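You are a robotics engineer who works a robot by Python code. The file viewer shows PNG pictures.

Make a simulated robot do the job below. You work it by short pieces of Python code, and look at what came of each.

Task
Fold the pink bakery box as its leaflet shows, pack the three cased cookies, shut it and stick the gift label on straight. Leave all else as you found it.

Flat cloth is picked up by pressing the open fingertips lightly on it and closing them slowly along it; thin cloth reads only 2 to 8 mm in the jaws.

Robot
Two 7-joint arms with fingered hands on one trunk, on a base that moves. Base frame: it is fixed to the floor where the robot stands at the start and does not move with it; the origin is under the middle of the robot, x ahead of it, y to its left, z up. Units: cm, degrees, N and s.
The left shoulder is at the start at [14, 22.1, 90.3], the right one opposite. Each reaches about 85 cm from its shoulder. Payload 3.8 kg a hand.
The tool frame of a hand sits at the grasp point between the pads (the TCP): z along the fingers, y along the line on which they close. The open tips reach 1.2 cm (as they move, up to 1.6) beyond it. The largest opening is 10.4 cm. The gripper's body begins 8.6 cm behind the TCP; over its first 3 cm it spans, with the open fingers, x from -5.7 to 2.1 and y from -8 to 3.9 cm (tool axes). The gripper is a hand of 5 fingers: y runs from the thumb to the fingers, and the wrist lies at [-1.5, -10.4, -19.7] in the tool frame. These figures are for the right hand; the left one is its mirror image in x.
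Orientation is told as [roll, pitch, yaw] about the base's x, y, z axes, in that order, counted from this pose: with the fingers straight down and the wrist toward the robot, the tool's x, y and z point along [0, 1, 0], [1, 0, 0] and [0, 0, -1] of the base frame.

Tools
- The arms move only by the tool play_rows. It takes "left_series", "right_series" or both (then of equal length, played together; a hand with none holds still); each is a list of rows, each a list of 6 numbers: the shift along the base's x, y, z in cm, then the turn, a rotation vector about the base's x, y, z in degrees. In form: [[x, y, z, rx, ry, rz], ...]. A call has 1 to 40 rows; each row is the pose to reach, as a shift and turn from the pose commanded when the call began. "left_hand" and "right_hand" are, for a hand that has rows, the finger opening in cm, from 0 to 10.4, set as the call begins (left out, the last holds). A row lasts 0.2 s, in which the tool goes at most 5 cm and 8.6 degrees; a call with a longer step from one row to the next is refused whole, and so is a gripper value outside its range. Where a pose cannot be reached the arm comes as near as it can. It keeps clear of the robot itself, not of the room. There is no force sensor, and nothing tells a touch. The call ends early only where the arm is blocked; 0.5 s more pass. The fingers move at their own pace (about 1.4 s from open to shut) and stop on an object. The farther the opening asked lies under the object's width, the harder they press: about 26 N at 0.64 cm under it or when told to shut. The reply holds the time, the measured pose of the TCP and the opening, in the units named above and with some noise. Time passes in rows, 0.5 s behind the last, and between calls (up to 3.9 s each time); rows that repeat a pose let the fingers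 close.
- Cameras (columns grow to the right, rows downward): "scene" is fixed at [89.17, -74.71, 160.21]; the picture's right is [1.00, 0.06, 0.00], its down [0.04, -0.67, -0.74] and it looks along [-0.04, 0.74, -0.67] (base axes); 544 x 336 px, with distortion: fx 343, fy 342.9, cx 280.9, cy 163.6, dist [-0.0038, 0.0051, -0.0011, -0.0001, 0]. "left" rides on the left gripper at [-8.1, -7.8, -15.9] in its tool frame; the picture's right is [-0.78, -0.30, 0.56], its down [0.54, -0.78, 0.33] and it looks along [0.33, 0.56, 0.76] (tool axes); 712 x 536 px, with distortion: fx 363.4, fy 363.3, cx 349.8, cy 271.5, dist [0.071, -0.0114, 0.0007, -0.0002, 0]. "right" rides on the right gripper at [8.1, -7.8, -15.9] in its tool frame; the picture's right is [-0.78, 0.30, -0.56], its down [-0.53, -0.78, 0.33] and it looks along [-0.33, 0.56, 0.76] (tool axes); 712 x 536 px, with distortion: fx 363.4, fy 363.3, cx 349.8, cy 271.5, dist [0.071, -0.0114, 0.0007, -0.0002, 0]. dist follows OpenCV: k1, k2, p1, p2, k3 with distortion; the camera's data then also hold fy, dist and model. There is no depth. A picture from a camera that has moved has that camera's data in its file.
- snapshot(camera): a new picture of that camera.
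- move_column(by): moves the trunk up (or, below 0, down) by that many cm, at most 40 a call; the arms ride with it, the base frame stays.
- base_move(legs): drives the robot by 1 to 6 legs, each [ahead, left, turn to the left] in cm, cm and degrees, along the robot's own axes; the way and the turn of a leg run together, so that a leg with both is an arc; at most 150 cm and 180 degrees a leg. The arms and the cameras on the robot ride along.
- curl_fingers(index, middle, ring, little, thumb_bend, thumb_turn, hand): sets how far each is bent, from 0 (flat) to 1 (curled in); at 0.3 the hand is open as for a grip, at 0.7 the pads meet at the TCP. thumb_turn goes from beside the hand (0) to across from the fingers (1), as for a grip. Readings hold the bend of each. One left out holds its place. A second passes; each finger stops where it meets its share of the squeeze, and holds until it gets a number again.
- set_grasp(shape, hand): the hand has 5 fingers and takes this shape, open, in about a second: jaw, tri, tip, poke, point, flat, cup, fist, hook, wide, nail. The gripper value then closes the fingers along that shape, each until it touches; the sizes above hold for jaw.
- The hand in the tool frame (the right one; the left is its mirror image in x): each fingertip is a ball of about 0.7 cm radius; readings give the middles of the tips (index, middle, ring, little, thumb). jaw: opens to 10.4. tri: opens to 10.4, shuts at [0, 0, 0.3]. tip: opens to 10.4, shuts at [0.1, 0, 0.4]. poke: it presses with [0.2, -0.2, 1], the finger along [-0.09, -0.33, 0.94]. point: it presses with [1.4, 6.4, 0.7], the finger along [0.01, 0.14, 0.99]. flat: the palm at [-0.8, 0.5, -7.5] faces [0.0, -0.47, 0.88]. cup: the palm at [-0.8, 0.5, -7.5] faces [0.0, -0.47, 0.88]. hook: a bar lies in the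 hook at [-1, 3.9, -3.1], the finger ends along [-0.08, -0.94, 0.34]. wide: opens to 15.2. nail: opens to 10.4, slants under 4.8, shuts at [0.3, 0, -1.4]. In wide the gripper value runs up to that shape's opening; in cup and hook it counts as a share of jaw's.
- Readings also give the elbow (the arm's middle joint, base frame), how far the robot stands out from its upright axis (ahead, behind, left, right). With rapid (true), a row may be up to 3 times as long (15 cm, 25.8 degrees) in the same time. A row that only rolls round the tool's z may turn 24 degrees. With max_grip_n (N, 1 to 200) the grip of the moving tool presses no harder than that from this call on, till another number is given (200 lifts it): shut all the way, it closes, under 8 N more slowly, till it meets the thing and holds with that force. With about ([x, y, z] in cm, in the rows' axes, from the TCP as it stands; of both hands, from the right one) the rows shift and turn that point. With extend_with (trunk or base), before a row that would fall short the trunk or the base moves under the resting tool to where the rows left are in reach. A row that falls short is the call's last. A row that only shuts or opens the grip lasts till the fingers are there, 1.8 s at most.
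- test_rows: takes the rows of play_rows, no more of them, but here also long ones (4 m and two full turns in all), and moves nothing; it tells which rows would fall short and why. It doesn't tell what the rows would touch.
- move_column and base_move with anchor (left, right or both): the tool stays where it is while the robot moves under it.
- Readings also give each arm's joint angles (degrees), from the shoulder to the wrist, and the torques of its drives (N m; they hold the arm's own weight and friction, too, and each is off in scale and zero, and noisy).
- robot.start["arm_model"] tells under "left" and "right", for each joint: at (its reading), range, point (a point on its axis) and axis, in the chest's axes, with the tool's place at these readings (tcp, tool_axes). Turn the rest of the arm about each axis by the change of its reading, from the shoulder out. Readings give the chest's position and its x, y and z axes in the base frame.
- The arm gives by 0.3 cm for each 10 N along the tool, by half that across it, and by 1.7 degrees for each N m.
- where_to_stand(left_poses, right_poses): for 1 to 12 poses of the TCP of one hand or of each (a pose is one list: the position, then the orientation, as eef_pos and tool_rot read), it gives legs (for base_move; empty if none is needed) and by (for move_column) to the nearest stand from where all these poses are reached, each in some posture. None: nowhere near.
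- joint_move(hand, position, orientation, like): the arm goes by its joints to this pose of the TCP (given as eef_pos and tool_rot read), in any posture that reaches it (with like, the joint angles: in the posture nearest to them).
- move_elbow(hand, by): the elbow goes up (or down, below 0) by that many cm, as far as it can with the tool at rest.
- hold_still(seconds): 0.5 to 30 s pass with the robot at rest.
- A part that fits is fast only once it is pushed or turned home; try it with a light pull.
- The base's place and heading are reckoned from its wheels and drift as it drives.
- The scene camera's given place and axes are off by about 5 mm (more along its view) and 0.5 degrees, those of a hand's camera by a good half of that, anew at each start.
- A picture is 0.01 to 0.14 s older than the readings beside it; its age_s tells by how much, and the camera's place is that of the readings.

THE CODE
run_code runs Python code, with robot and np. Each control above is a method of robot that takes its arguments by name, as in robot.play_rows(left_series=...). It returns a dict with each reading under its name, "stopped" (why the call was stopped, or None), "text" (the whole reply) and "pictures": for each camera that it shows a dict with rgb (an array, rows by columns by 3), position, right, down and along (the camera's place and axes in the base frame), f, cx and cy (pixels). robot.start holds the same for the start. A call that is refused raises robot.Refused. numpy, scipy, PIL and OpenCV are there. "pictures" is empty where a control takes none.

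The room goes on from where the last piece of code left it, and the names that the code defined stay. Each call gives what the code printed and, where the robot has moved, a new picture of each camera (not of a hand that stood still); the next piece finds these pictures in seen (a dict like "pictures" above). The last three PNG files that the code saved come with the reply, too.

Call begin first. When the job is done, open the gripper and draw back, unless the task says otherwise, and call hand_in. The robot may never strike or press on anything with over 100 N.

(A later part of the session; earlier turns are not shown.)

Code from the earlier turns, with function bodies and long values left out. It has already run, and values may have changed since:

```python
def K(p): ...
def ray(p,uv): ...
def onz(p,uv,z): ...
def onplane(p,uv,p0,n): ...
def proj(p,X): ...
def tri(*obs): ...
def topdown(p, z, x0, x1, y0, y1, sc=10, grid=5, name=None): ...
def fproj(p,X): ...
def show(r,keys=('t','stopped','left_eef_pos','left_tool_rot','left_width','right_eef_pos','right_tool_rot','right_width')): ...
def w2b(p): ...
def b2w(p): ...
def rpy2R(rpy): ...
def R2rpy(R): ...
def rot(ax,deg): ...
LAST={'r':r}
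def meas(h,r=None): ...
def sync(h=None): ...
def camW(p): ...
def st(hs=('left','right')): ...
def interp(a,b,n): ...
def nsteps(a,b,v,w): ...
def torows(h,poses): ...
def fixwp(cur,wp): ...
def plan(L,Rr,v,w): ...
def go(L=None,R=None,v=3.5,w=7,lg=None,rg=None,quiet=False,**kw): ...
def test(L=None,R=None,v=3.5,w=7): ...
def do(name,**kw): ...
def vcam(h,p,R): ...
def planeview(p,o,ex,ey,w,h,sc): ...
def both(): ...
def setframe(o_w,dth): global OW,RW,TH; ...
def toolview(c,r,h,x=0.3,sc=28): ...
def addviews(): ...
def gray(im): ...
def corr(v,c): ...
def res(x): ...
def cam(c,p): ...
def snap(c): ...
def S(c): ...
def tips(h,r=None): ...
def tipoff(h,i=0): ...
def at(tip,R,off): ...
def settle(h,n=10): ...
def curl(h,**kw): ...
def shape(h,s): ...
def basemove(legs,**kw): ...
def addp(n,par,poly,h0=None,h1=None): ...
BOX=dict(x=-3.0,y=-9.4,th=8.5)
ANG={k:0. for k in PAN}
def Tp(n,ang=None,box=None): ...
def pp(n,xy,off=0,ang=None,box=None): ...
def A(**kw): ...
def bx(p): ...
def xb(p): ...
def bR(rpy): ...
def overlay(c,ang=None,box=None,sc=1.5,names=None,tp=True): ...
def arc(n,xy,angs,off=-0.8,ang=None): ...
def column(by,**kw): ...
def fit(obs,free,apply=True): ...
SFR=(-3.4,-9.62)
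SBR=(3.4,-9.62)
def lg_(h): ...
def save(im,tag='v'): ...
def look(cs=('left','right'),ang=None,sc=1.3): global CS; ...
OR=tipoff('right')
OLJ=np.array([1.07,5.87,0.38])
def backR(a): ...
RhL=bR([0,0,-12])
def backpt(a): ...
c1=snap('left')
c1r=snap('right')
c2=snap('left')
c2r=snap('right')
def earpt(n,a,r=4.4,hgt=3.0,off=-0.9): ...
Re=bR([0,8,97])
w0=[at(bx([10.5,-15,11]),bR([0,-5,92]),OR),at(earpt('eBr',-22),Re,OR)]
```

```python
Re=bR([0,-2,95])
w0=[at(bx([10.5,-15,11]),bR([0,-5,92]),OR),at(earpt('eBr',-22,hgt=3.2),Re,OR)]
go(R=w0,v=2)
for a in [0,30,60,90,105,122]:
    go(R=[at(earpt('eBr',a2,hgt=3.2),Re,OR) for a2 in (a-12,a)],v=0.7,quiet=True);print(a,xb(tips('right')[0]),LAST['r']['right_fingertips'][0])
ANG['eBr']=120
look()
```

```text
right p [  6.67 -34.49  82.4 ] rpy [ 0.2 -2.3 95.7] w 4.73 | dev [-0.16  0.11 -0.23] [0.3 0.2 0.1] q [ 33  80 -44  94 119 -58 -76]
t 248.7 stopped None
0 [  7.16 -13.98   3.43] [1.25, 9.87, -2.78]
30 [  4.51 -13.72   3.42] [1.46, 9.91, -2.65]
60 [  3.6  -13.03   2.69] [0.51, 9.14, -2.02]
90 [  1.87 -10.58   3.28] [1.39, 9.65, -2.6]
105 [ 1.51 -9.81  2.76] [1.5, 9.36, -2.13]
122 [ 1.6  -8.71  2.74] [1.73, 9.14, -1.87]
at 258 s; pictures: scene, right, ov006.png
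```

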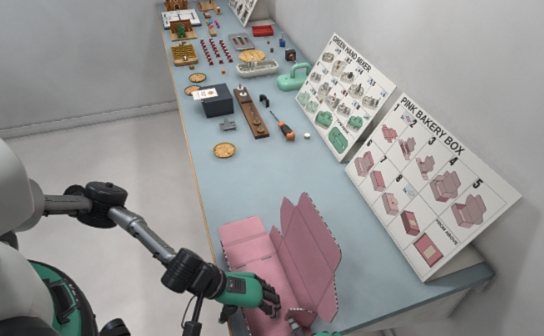

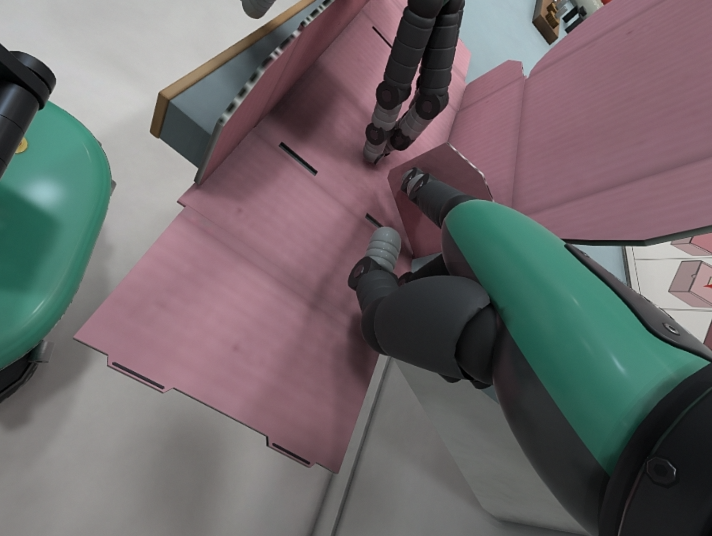

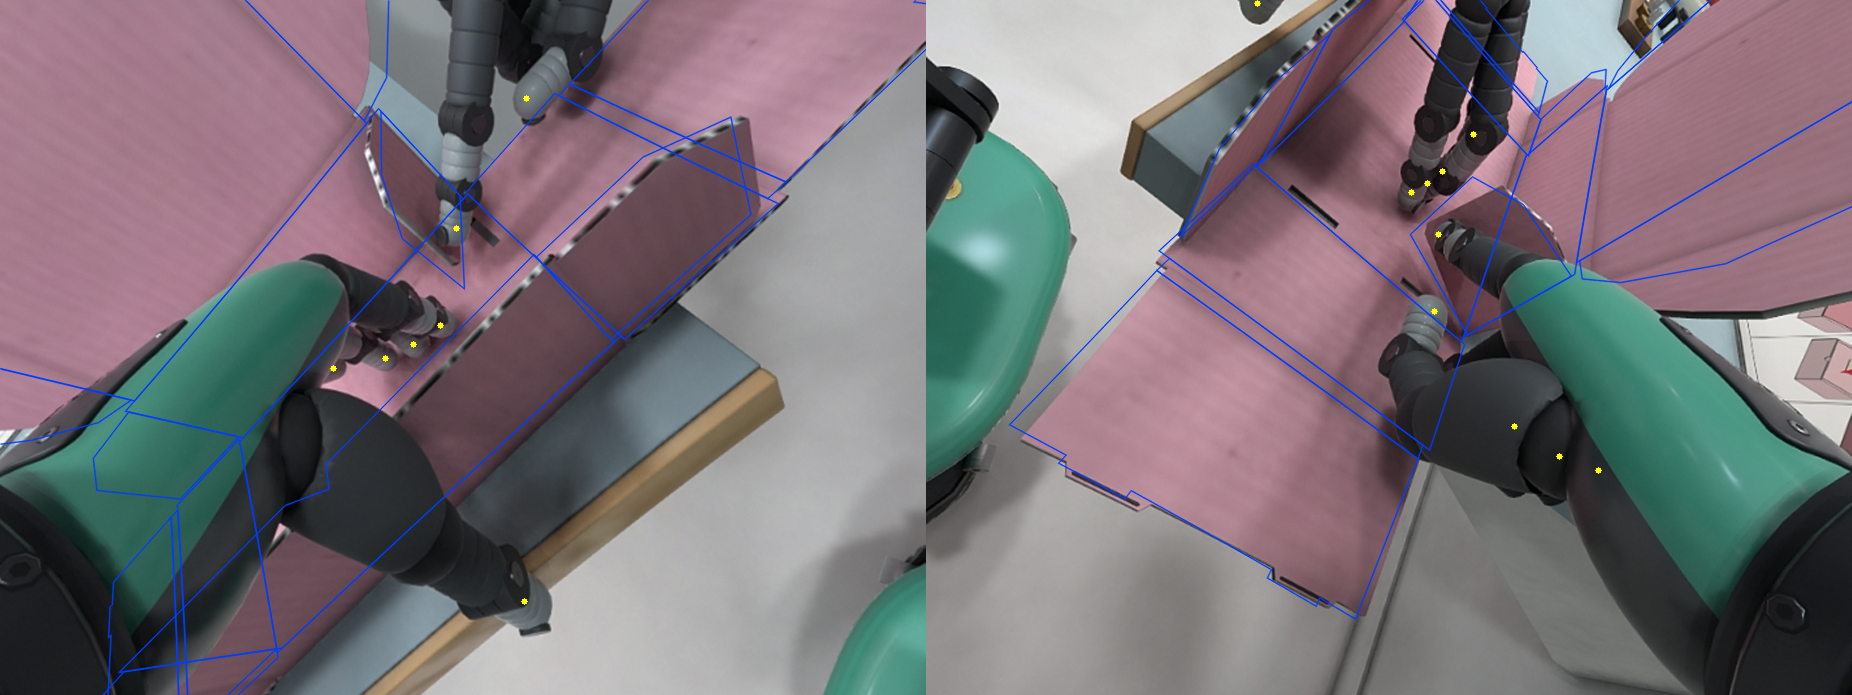

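```python
go(R=[at(earpt('eBr',130,hgt=3.3,r=4.6),Re,OR)],v=0.5,quiet=True);print(xb(tips('right')[0]))
c1=snap('left')
go(R=[at(earpt('eBr',a,hgt=3.2),Re,OR) for a in (110,90,70)]+[at(bx([1.5,-14.5,3.5]),Re,OR)],v=0.8,quiet=True)
ANG['eBr']=90
c2=snap('left');c3=snap('right')
save(np.hstack([overlay(c1,A(eBr=120,B=85),sc=1,tp=False),overlay(c2,sc=1),overlay(c3,sc=1)]))
```

```text
[ 1.62 -7.73  3.14]
at 263 s; pictures: scene, right
```

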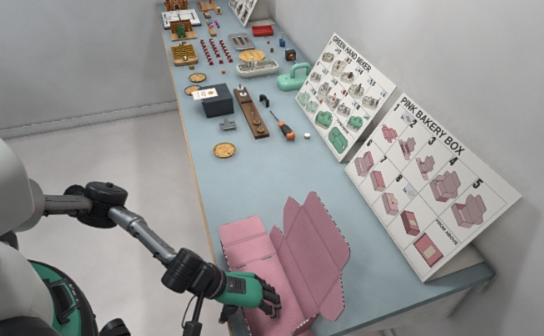

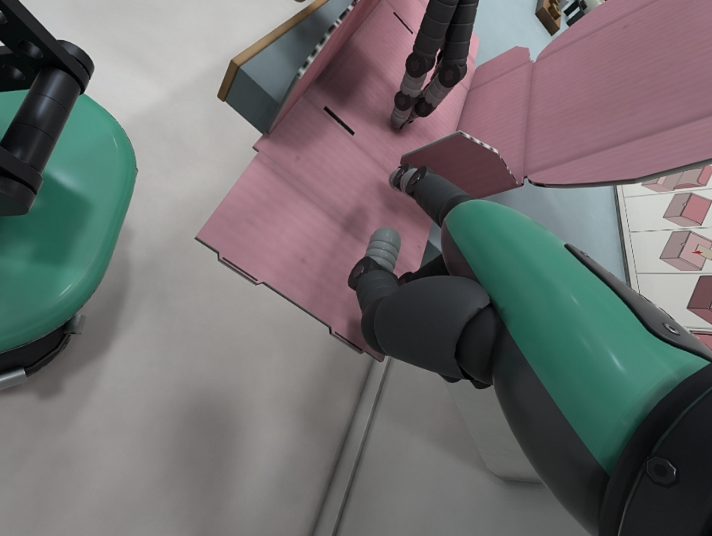

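```python
do('hold_still',seconds=2)
look(('left','right'))
save(overlay(snap('scene'),sc=3))
```

```text
at 265 s; pictures: scene, ov008.png, v009.png
```

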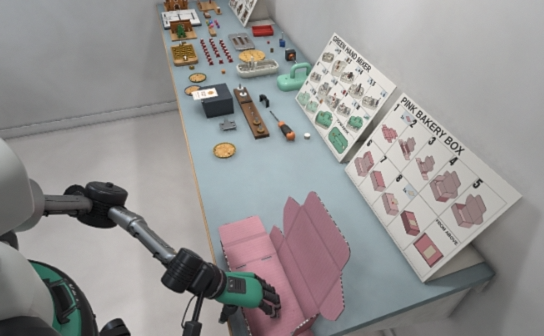

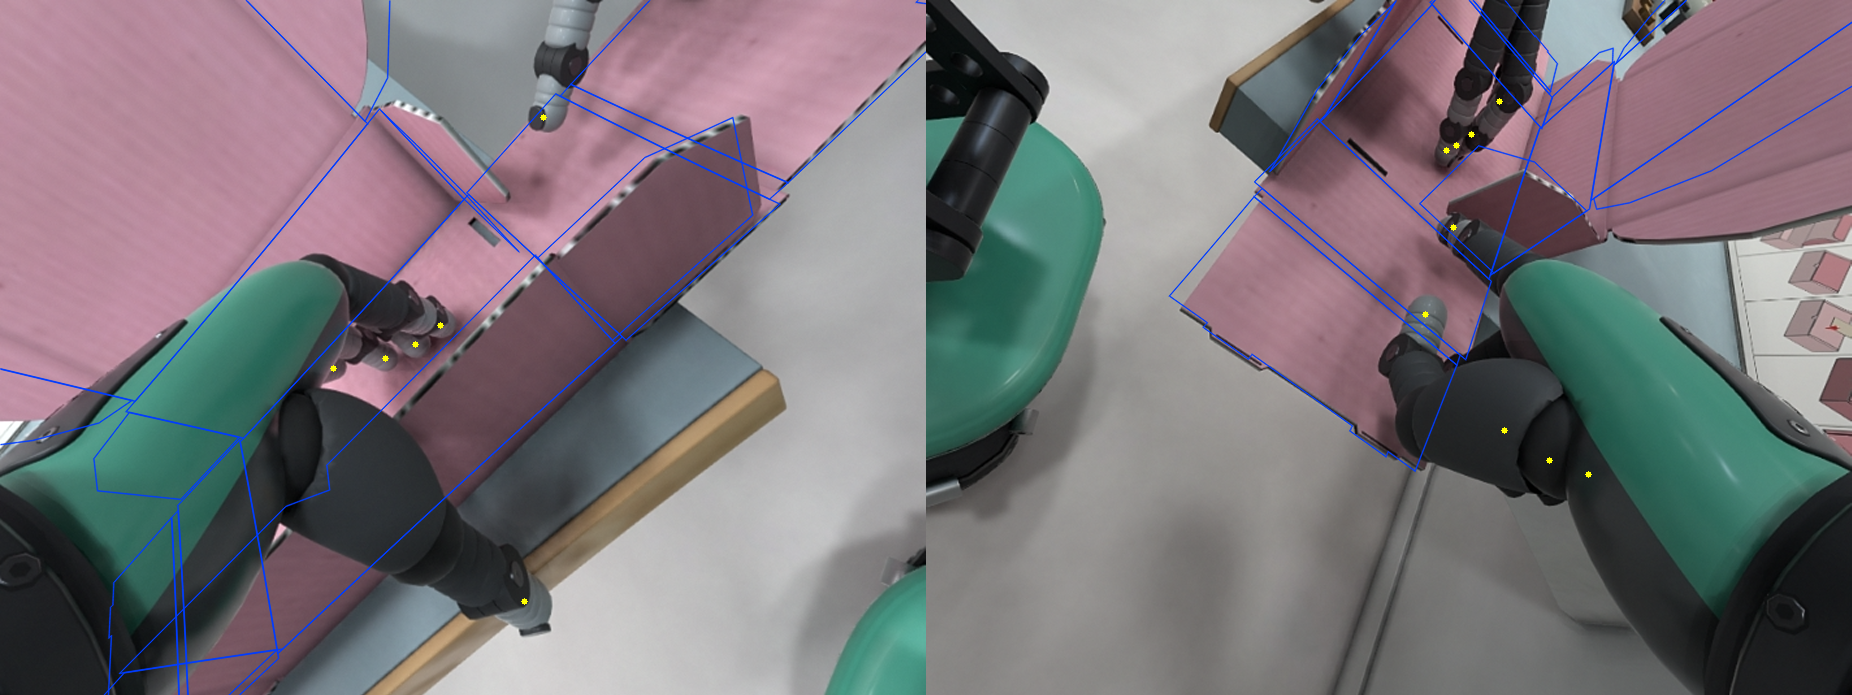

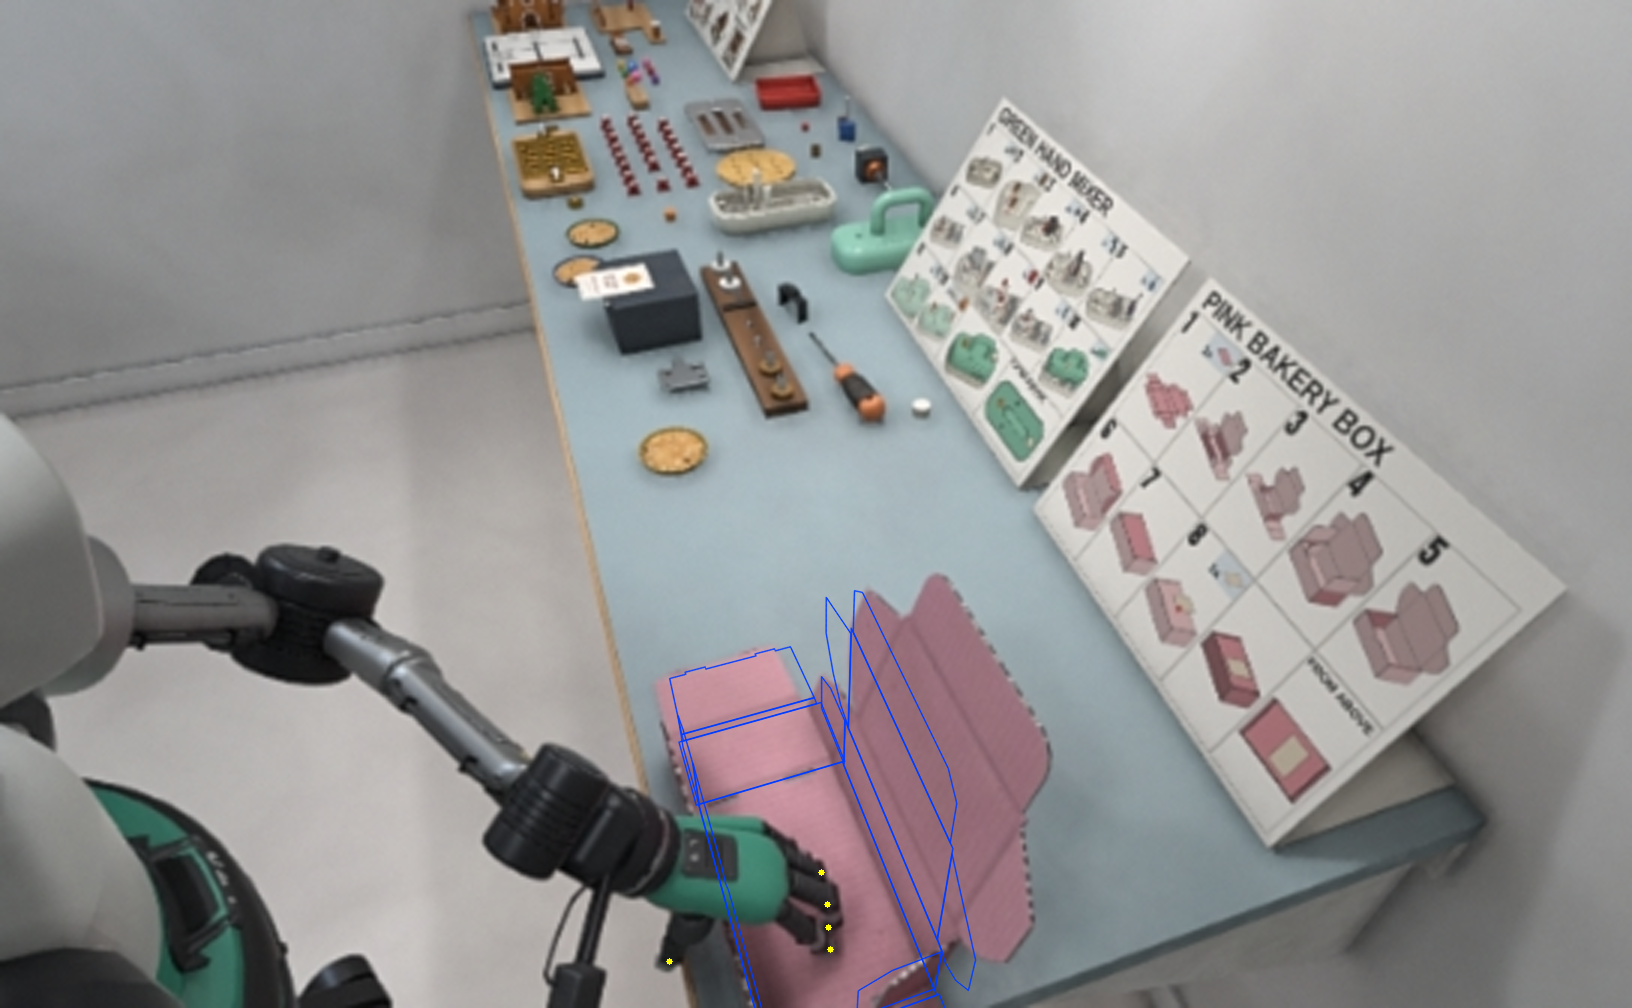

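```python
cl,cr=CS['left'],CS['right']
def U(x,y,sc=1.3,right=False): return ((x-(926 if right else 0)+.5)/sc-.5,(y+.5)/sc-.5)
fit([(cl,'eBr',(6.6,-15.9),U(510,197)),(cl,'eBr',(11.15,-15.9),U(445,118)),(cr,'eBr',(11.15,-15.9),U(1528,172,right=True)),(cr,'eBr',(6.6,-15.9),U(1449,202,right=True)),
     (cr,'B',(12.85,-9.1),U(1608,235,right=True)),(cr,'B',(12.85,9.1),U(1622,80,right=True)),(cl,'eFr',(-11.15,-15.9),U(748,118)),(cl,'F',(-12.85,-9.9),U(551,255)),
     (cl,'base',SBR,U(486,231)),(cr,'base',SFR,U(1367,157,right=True)),(cr,'Ir',(-5.8,-23.7),U(1181,309,right=True))],['x','y','th','F','B','eBr','eFr'])
print(LAST['r']['t'])
```

```text
{'x': -4.4, 'y': -11.7, 'th': 2.4, 'F': 84.9, 'B': 71.8, 'eBr': 75.7, 'eFr': -2.3} res [ 3.  1. -5. -3.  1. -3. -4.  3.  2. -5. -0.  2.  1. -3. -1.  1. -3. -2.  1.  1. -1. -1.]
264.9
at 265 s; pictures: none, as the robot has not moved
```

```python
a0=snap('left');b0=snap('right')
do('hold_still',seconds=30)
a1=snap('left');b1=snap('right')
save(np.vstack([np.hstack([overlay(a0,sc=1.2),overlay(b0,sc=1.2)]),np.hstack([overlay(a1,sc=1.2),overlay(b1,sc=1.2)])]))
```

```text
at 295 s; pictures: scene, v010.png
```

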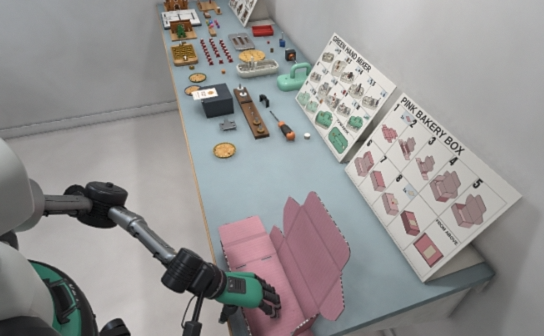

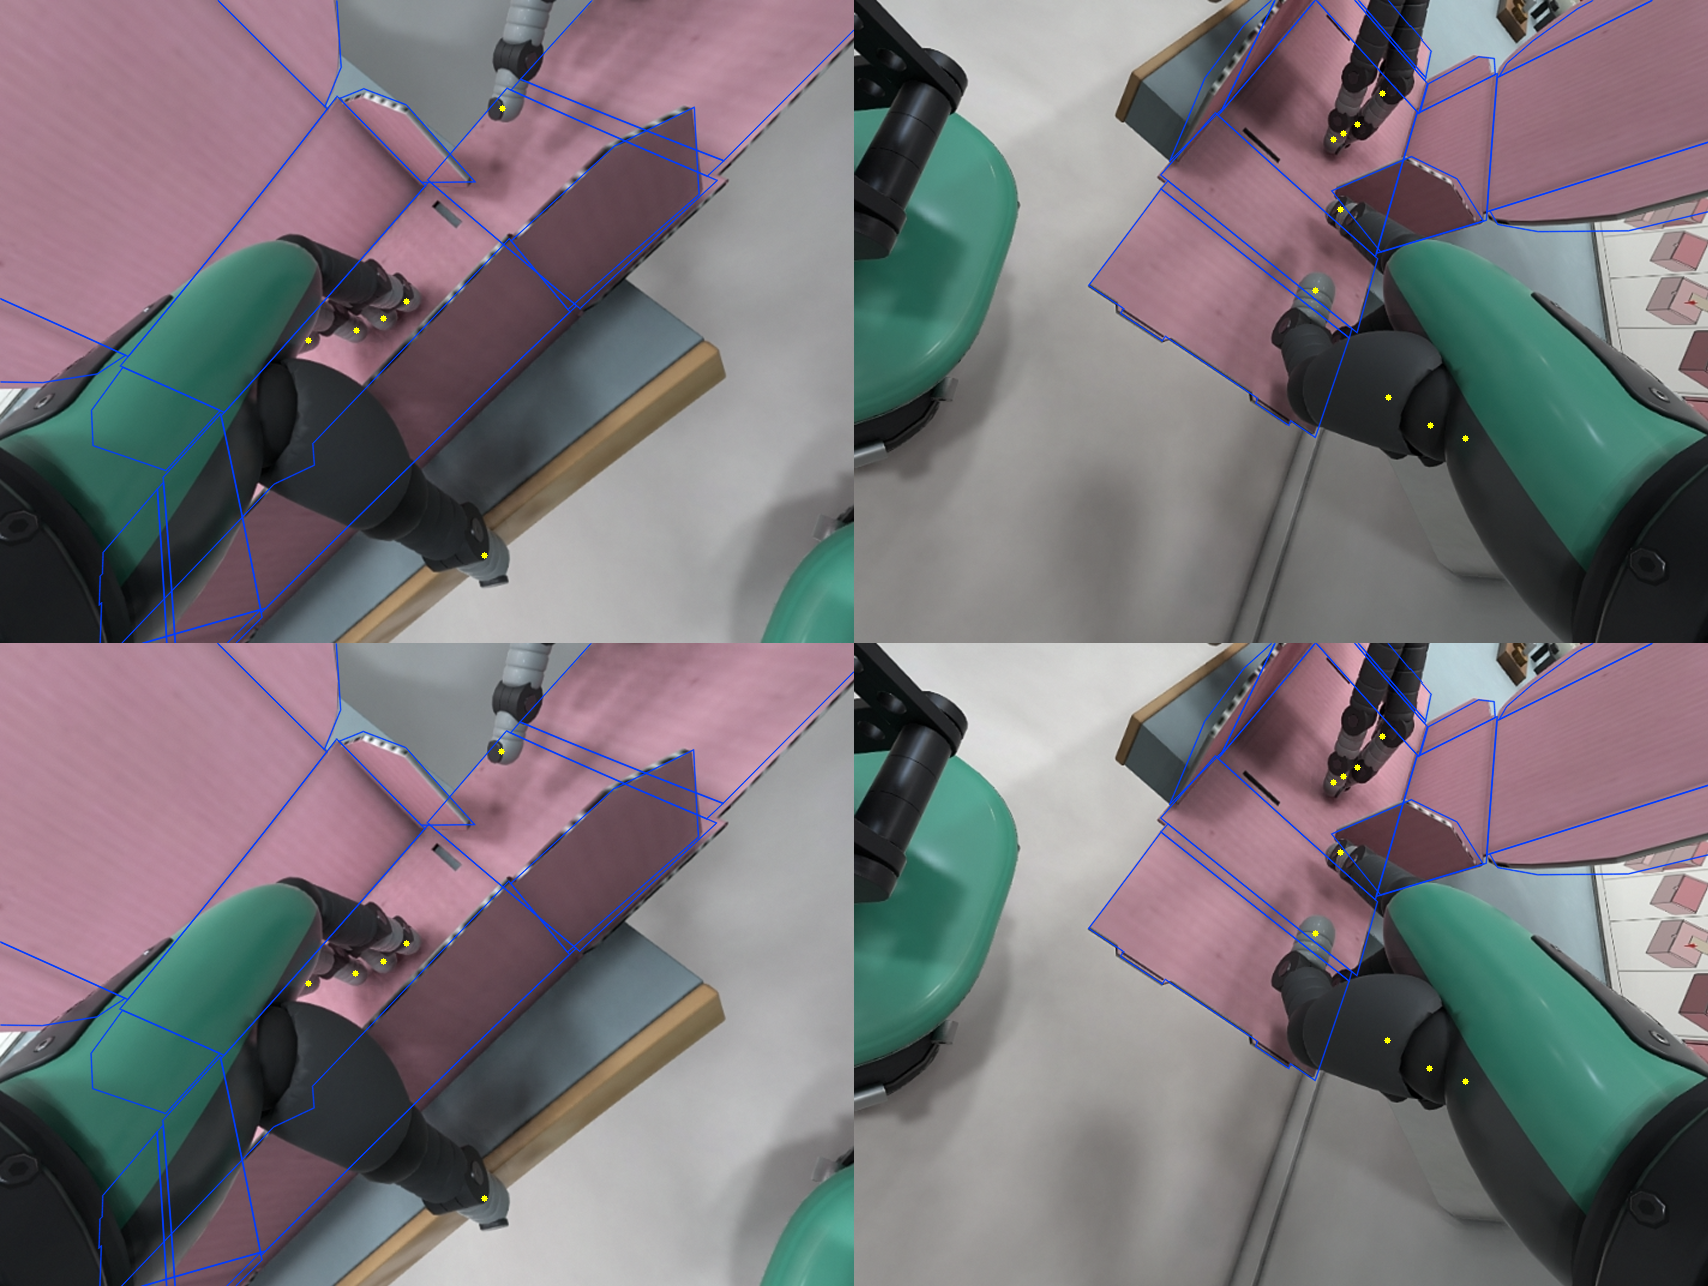

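```python
ZM=82.33;BOX.update(x=-4.35,y=-11.7,th=1.8);ANG.update(F=87,B=73,eBr=76,eFr=0,L=0,Dr=8)
Rv=bR([0,38,15])
def earin(n,a,r=4.6,hgt=3.0): return earpt(n,a,r,hgt,off=0.8)
w0=[at(bx([1.5,-15,10]),bR([0,10,70]),OR),at(bx([2.3,-9.3,10.5]),Rv,OR),at(earin('eBr',88),Rv,OR)]
sw=[at(earin('eBr',a),Rv,OR) for a in range(75,-20,-15)]
for w_ in w0+sw: print(xb(w_[0]+w_[1]@OR))
test(R=w0+sw)
```

```text
[  1.5 -15.   10. ]
[ 2.3 -9.3 10.5]
[ 2.75 -9.26  4.22]
[  2.73 -10.32   4.23]
[  2.98 -11.51   4.15]
[  3.53 -12.59   3.99]
[  4.32 -13.48   3.74]
[  5.3  -14.14   3.44]
[  6.41 -14.5    3.1 ]
[  7.58 -14.55   2.75]
every row is in reach
right fingertips at the last pose, as now bent (base frame): [[97.9, -47.5, 84.9], [94.3, -53.0, 93.8], [95.4, -54.2, 94.4], [96.3, -54.8, 94.7], [94.4, -49.9, 89.4]]
at 295 s; pictures: scene
```

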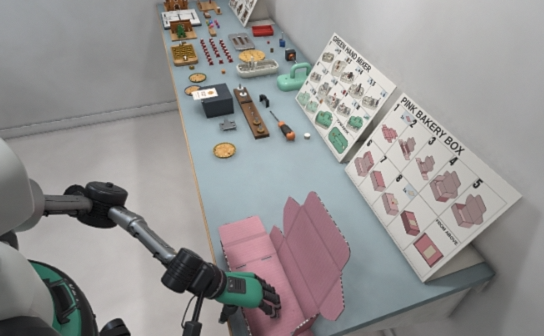

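```python
go(R=w0[:2],v=2);go(R=w0[2:],v=1)
go(R=sw,v=0.7);print(xb(tips('right')[0]))
go(R=[at(bx([3.5,-15,4]),Rv,OR),at(bx([2.5,-17,7]),bR([0,10,60]),OR)],v=1.2)
ANG['eBr']=0
look()
```

```text
right p [-10.23 -24.47  96.64] rpy [-0.1 38.1 16.8] w 4.61 | dev [-0.12  0.21 -0.12] [-0.1  0.1  0.1] q [-18 134  21 131 118 -58  59]
t 298.2 stopped None
right p [ -9.65 -24.53  90.34] rpy [ 0.1 38.  16.9] w 4.61 | dev [ 0.    0.1  -0.14] [0.1 0.  0. ] q [-32 132  24 130 104 -54  65]
t 300.1 stopped None
right p [ -4.65 -29.65  88.97] rpy [ 0.1 38.  16.9] w 4.92 | dev [ 0.02  0.12 -0.04] [0.1 0.  0. ] q [-30 124  16 123 103 -56  52]
t 303.4 stopped None
[  8.07 -13.71   2.86]
right p [ -4.88 -37.7   88.37] rpy [-0.1 10.  61.7] w 4.57 | dev [ 0.04  0.16 -0.17] [-0.  -0.1 -0.1] q [ 26 120 -49 136 104 -26 -18]
t 306.4 stopped None
at 306 s; pictures: scene, right, ov011.png
```

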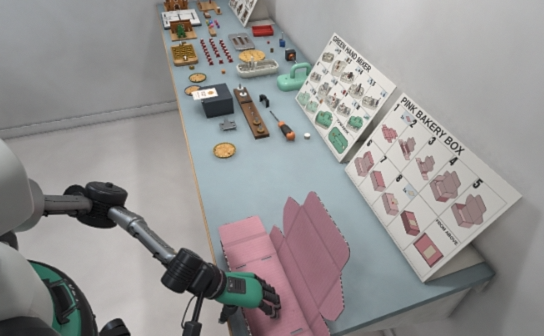

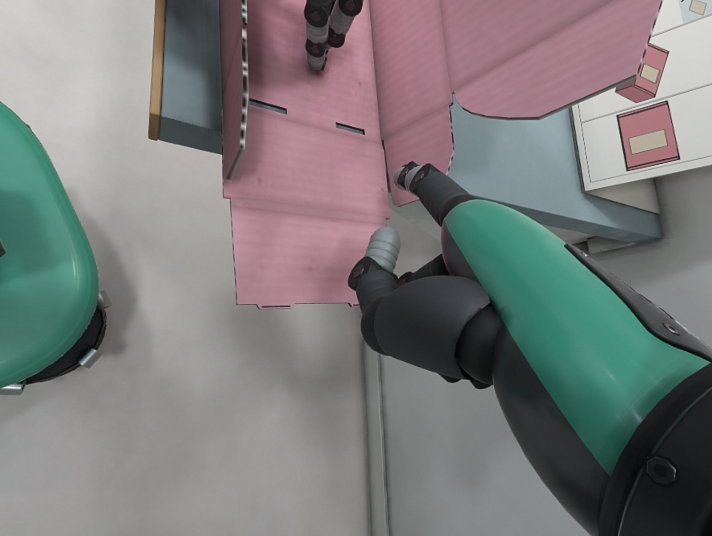

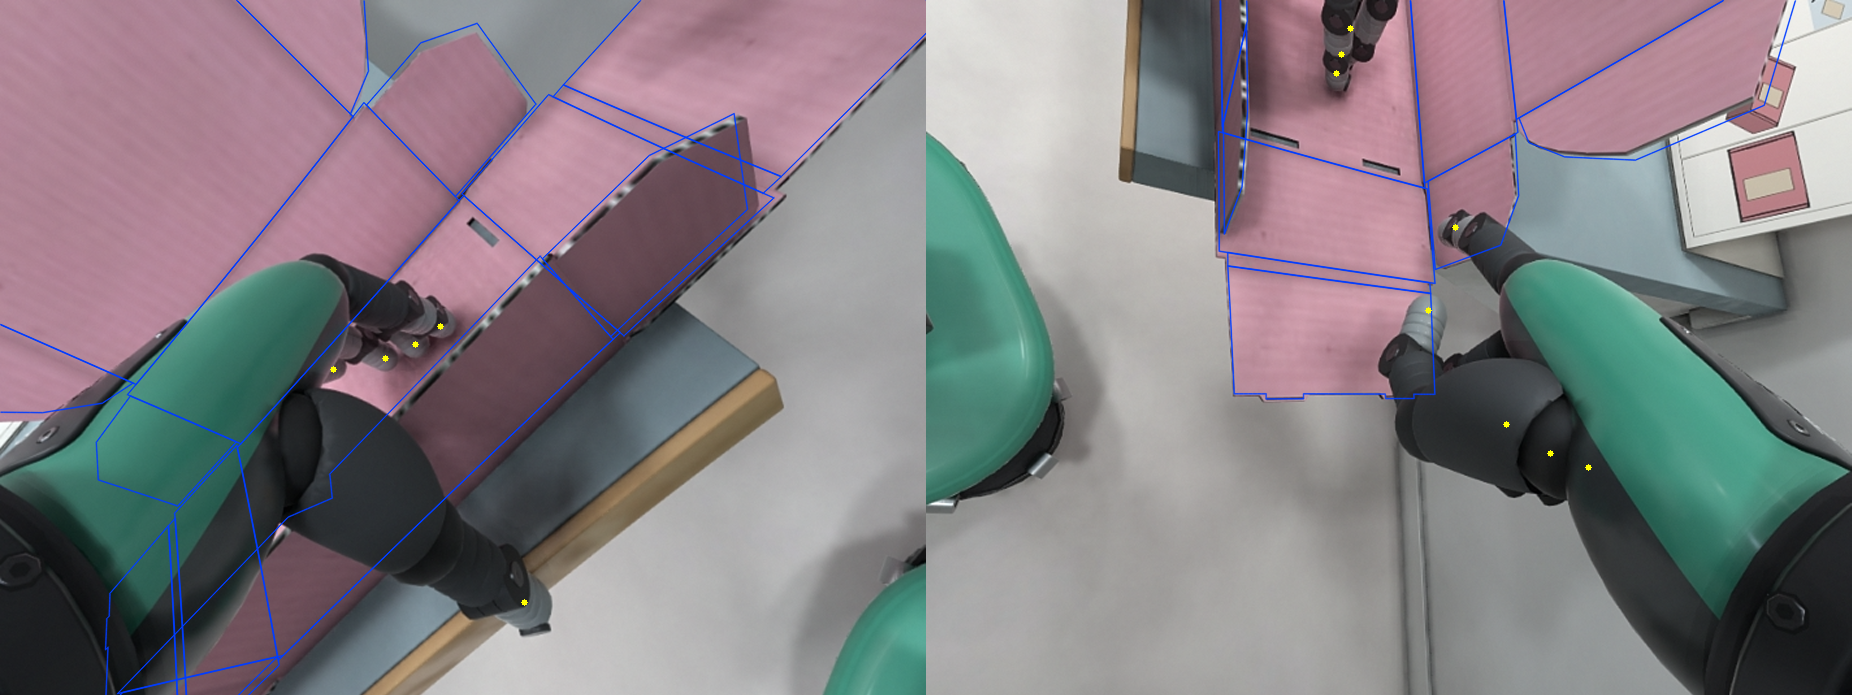

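```python
def backpt(a):
    ang=A(B=a,L=7,Dr=22)
    return pp('Dr',(16.8,-10.3),-0.95,ang)
Rb=bR([0,-15,92])
go(R=[at(bx([4,-19,10]),Rb,OR),at(bx([13,-19,9.5]),Rb,OR),at(backpt(52),Rb,OR)],v=2)
go(R=[at(backpt(a),Rb,OR) for a in(60,70,80,90,100)],v=0.7,quiet=True)
c1=snap('left');c1r=snap('right')
go(R=[at(backpt(a),Rb,OR) for a in(90,80,70,58)],v=0.8,quiet=True)
do('hold_still',seconds=5)
c2=snap('left');c2r=snap('right')
save(np.vstack([np.hstack([overlay(c1,A(B=100,L=5),sc=1.2,tp=False),overlay(c1r,A(B=100,L=5),sc=1.2,tp=False)]),np.hstack([overlay(c2,sc=1.2),overlay(c2r,sc=1.2)])]));snap('scene');
```

```text
right p [ 10.32 -30.22  85.63] rpy [ -0.1 -14.7  93.7] w 4.57 | dev [-0.15  0.15 -0.14] [-0.3 -0.1 -0.1] q [ 58  76 -68  85 137 -57 -85]
t 309.9 stopped None
at 322 s; pictures: scene, right, v012.png
```

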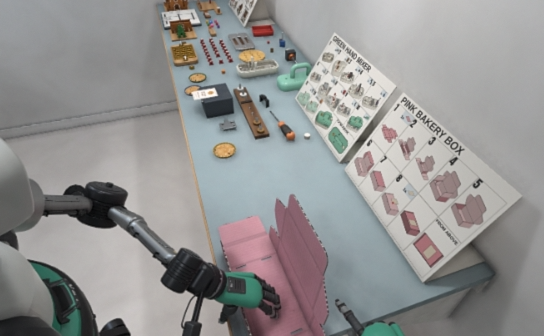

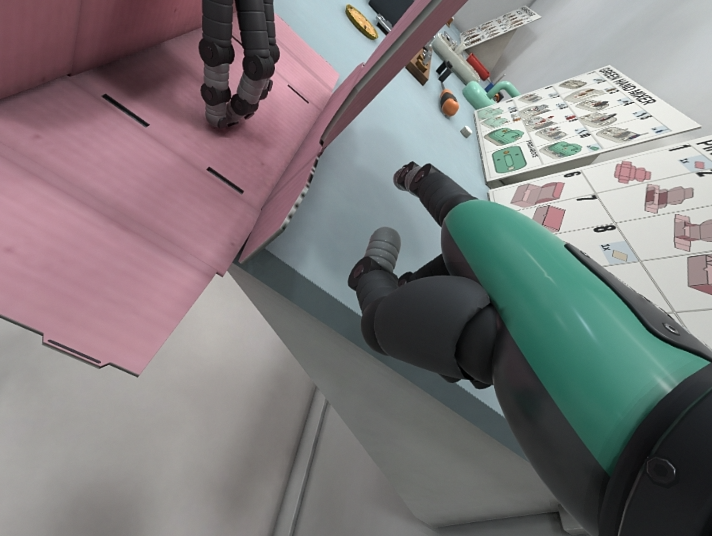

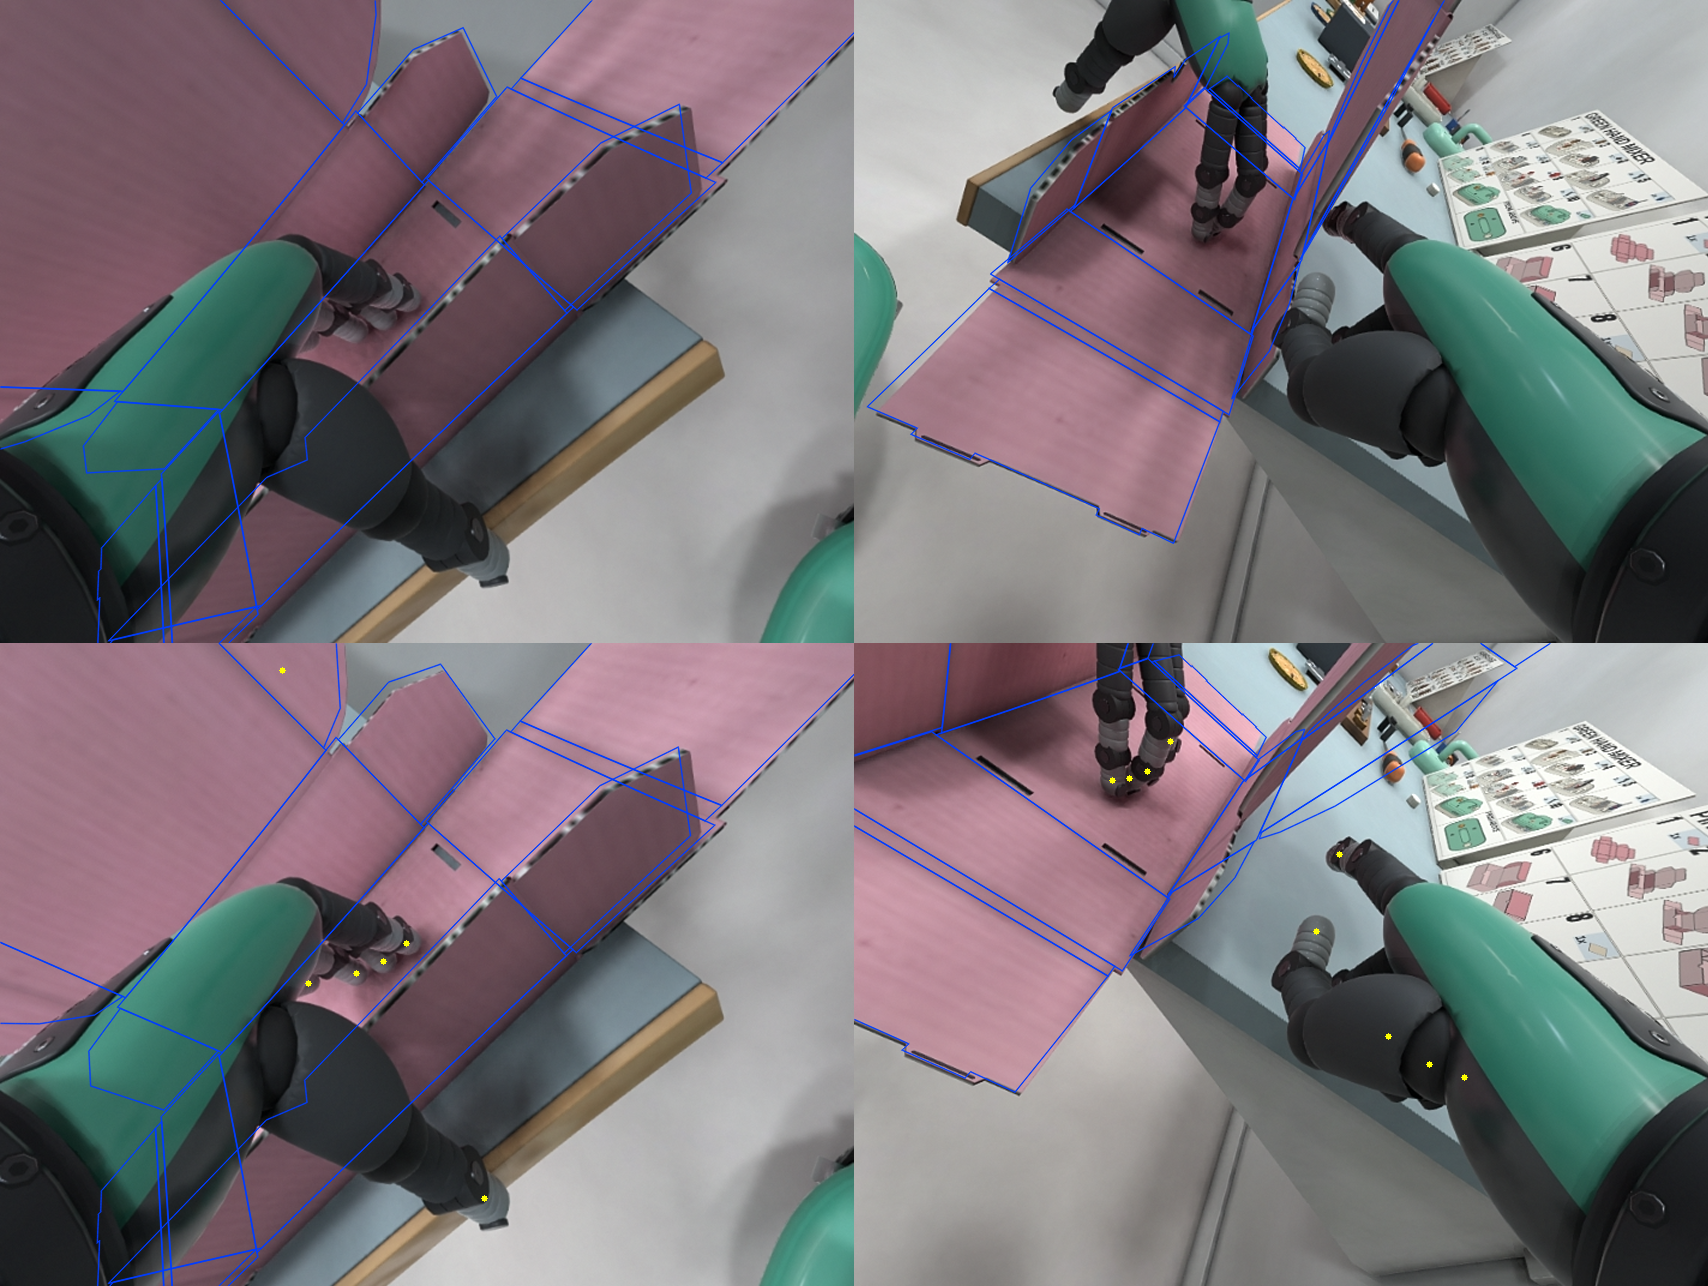

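```python
go(L=[at(bx([0.3,-3.5,1.6]),RhL,OLJ),at(bx([-1.9,-3.5,1.6]),RhL,OLJ),at(bx([-1.9,-3.5,0.8]),RhL,OLJ)],v=0.7,quiet=True)
go(L=[at(bx([-1.9,-3.5,0.05]),RhL,OLJ)],v=0.4);lg_('left')
go(R=[at(backpt(a),Rb,OR) for a in(70,80,90,100,108,115,121,127)],v=0.7,quiet=True);lg_('right')
c1=snap('left');c1r=snap('right')
go(R=[at(backpt(a),Rb,OR) for a in(118,108,98,88,78,68)],v=0.6,quiet=True)
do('hold_still',seconds=3)
c2=snap('left');c2r=snap('right');ANG['B']=92
save(np.vstack([np.hstack([overlay(c1,A(B=128,L=5),sc=1.2,tp=False),overlay(c1r,A(B=128,L=5),sc=1.2,tp=False)]),np.hstack([overlay(c2,sc=1.2),overlay(c2r,sc=1.2)])]));snap('scene');
```

```text
left p [-12.05 -14.95  83.24] rpy [  0.1  -1.2 -11.7] w 10.34 | dev [0.05 0.2  0.48] [-0.1 -1.2 -0.3] q [ 48  20 -78 121  17 -82  51]
t 324.3 stopped None
left [ -6.49 -16.69  83.08] [-0.58, 5.8, 0.28] [7.84, -0.9, 2.94, 2.01, 0.15, 0.13, -0.01]
right [ -4.44 -22.71  89.79] [1.64, 8.82, -1.67] [4.16, 6.56, 4.91, 1.05, 0.25, -0.14, -0.07]
at 338 s; pictures: scene, right, left, v013.png
```

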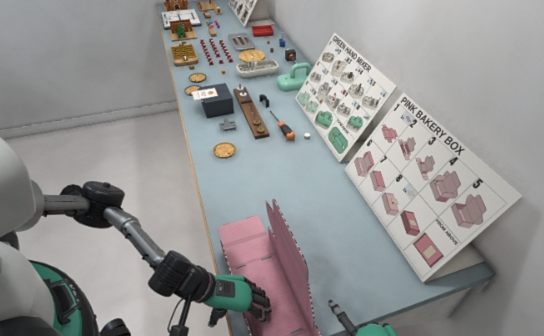

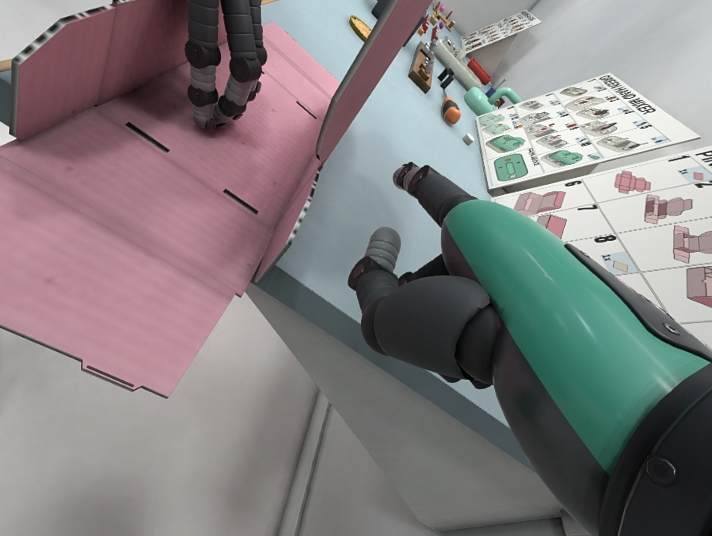

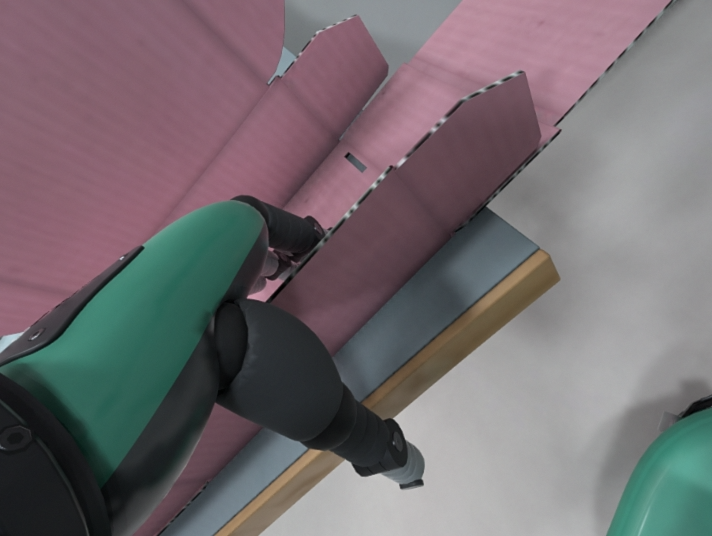

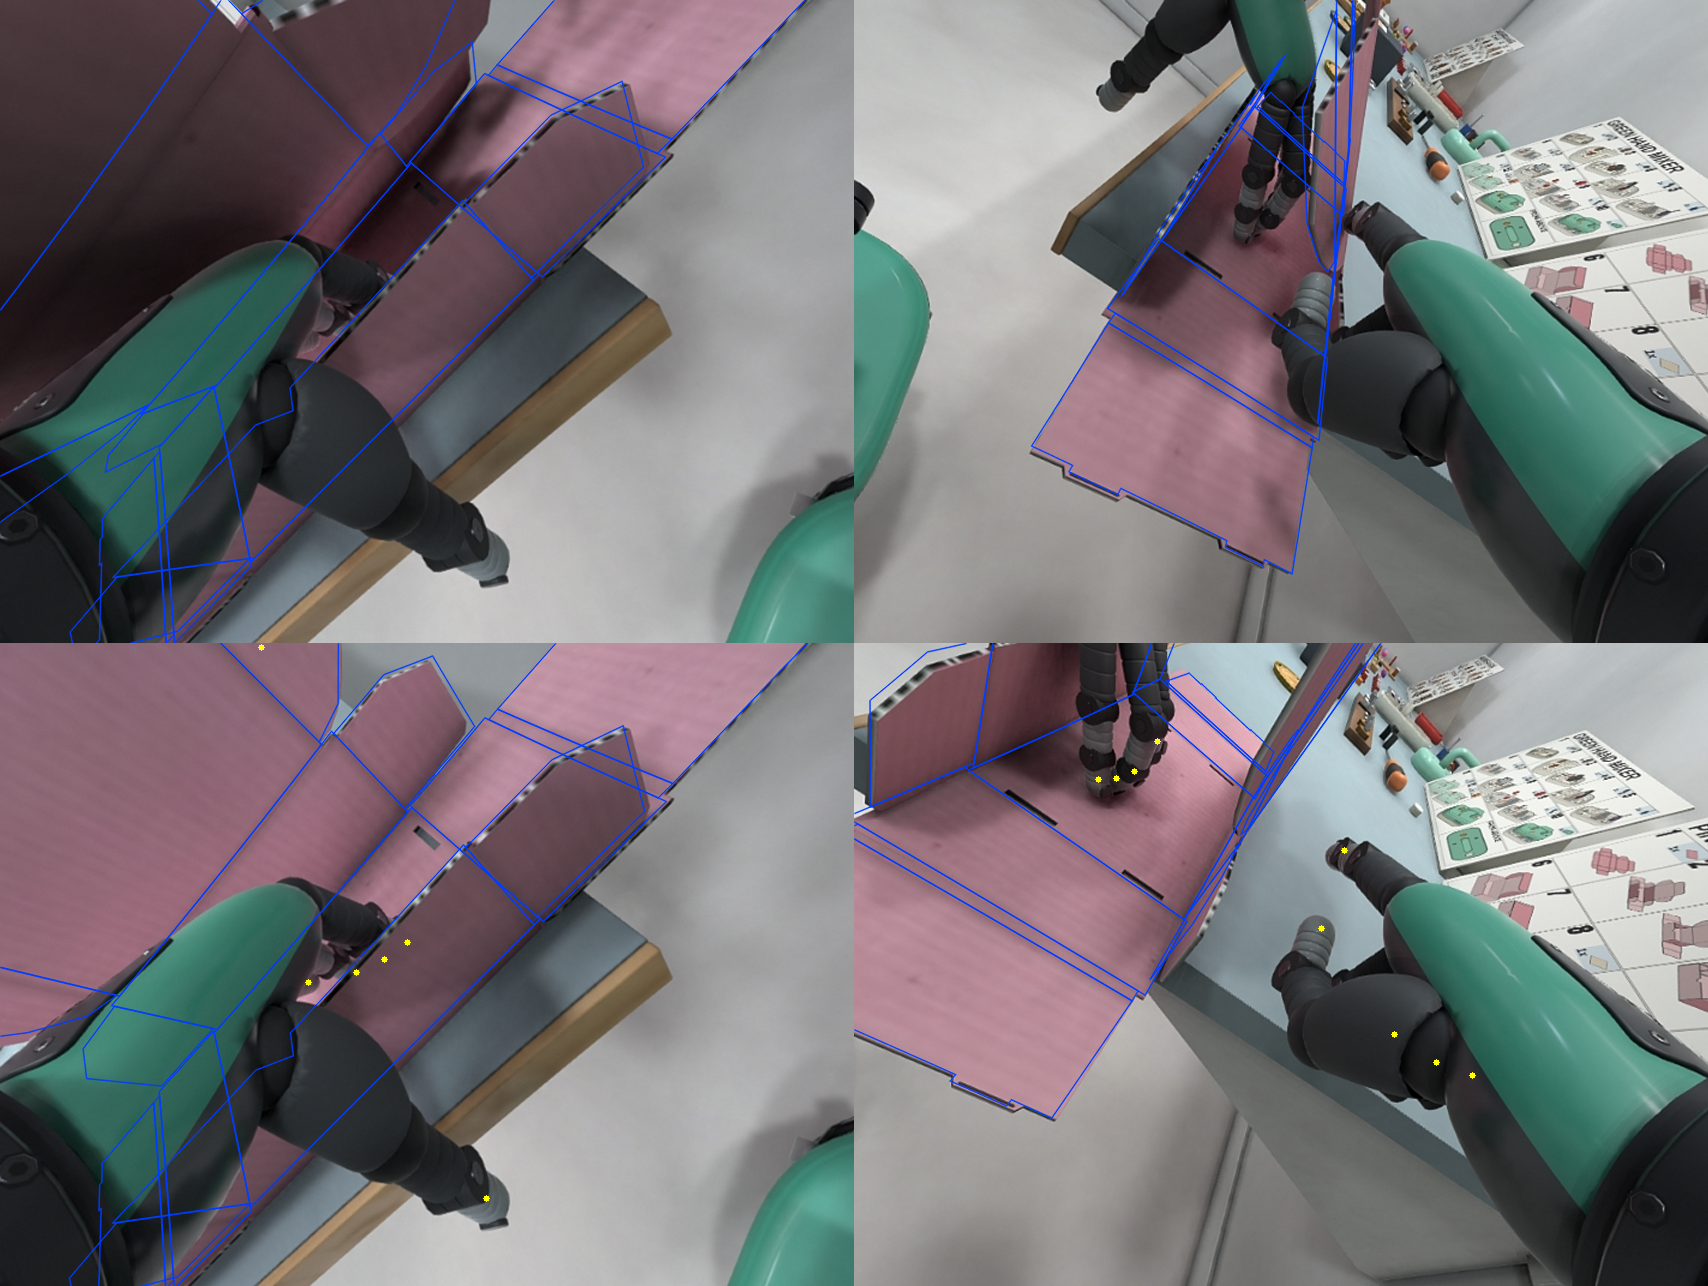

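```python
ANG.update(B=91,eBr=-8,Dr=10)
Re=bR([0,1,95])
def earpath(n,R,off,amax=134,a0=-30):
    fw=[at(earpt(n,a,r=np.interp(a,[0,90,amax],[4.4,4.1,4.5]),hgt=np.interp(a,[0,amax],[3.3,2.5])),R,off) for a in list(np.arange(a0,amax-5,12))+[amax]]
    bw=[at(earpt(n,a,r=np.interp(a,[80,amax],[5.3,4.5]),hgt=np.interp(a,[80,amax],[2.0,2.5])),R,off) for a in np.arange(amax-12,66,-12)]
    return fw,bw
fw,bw=earpath('eBr',Re,OR,a0=-35)
go(R=[at(bx([11.5,-15,9]),bR([0,-8,92]),OR),fw[0]],v=2)
go(R=fw[1:],v=0.7,quiet=True);print(xb(tips('right')[0]))
c1=snap('left');c1r=snap('right')
go(R=bw+[at(bx([1.0,-15,3.0]),Re,OR)],v=0.6,quiet=True)
c2=snap('left');c2r=snap('right');ANG['eBr']=90
save(np.vstack([np.hstack([overlay(c1,A(eBr=125),sc=1.2,tp=False),overlay(c1r,A(eBr=125),sc=1.2,tp=False)]),np.hstack([overlay(c2,sc=1.2),overlay(c2r,sc=1.2)])]));snap('scene');
```

```text
right p [  7.88 -33.7   83.34] rpy [-0.   1.1 96.6] w 4.62 | dev [ 0.01  0.09 -0.02] [-0.1 -0.  -0.2] q [ 62  80 -72  94 119 -58 -73]
t 339.3 stopped None
[ 2.56 -7.    2.68]
at 349 s; pictures: scene, right, v014.png
```

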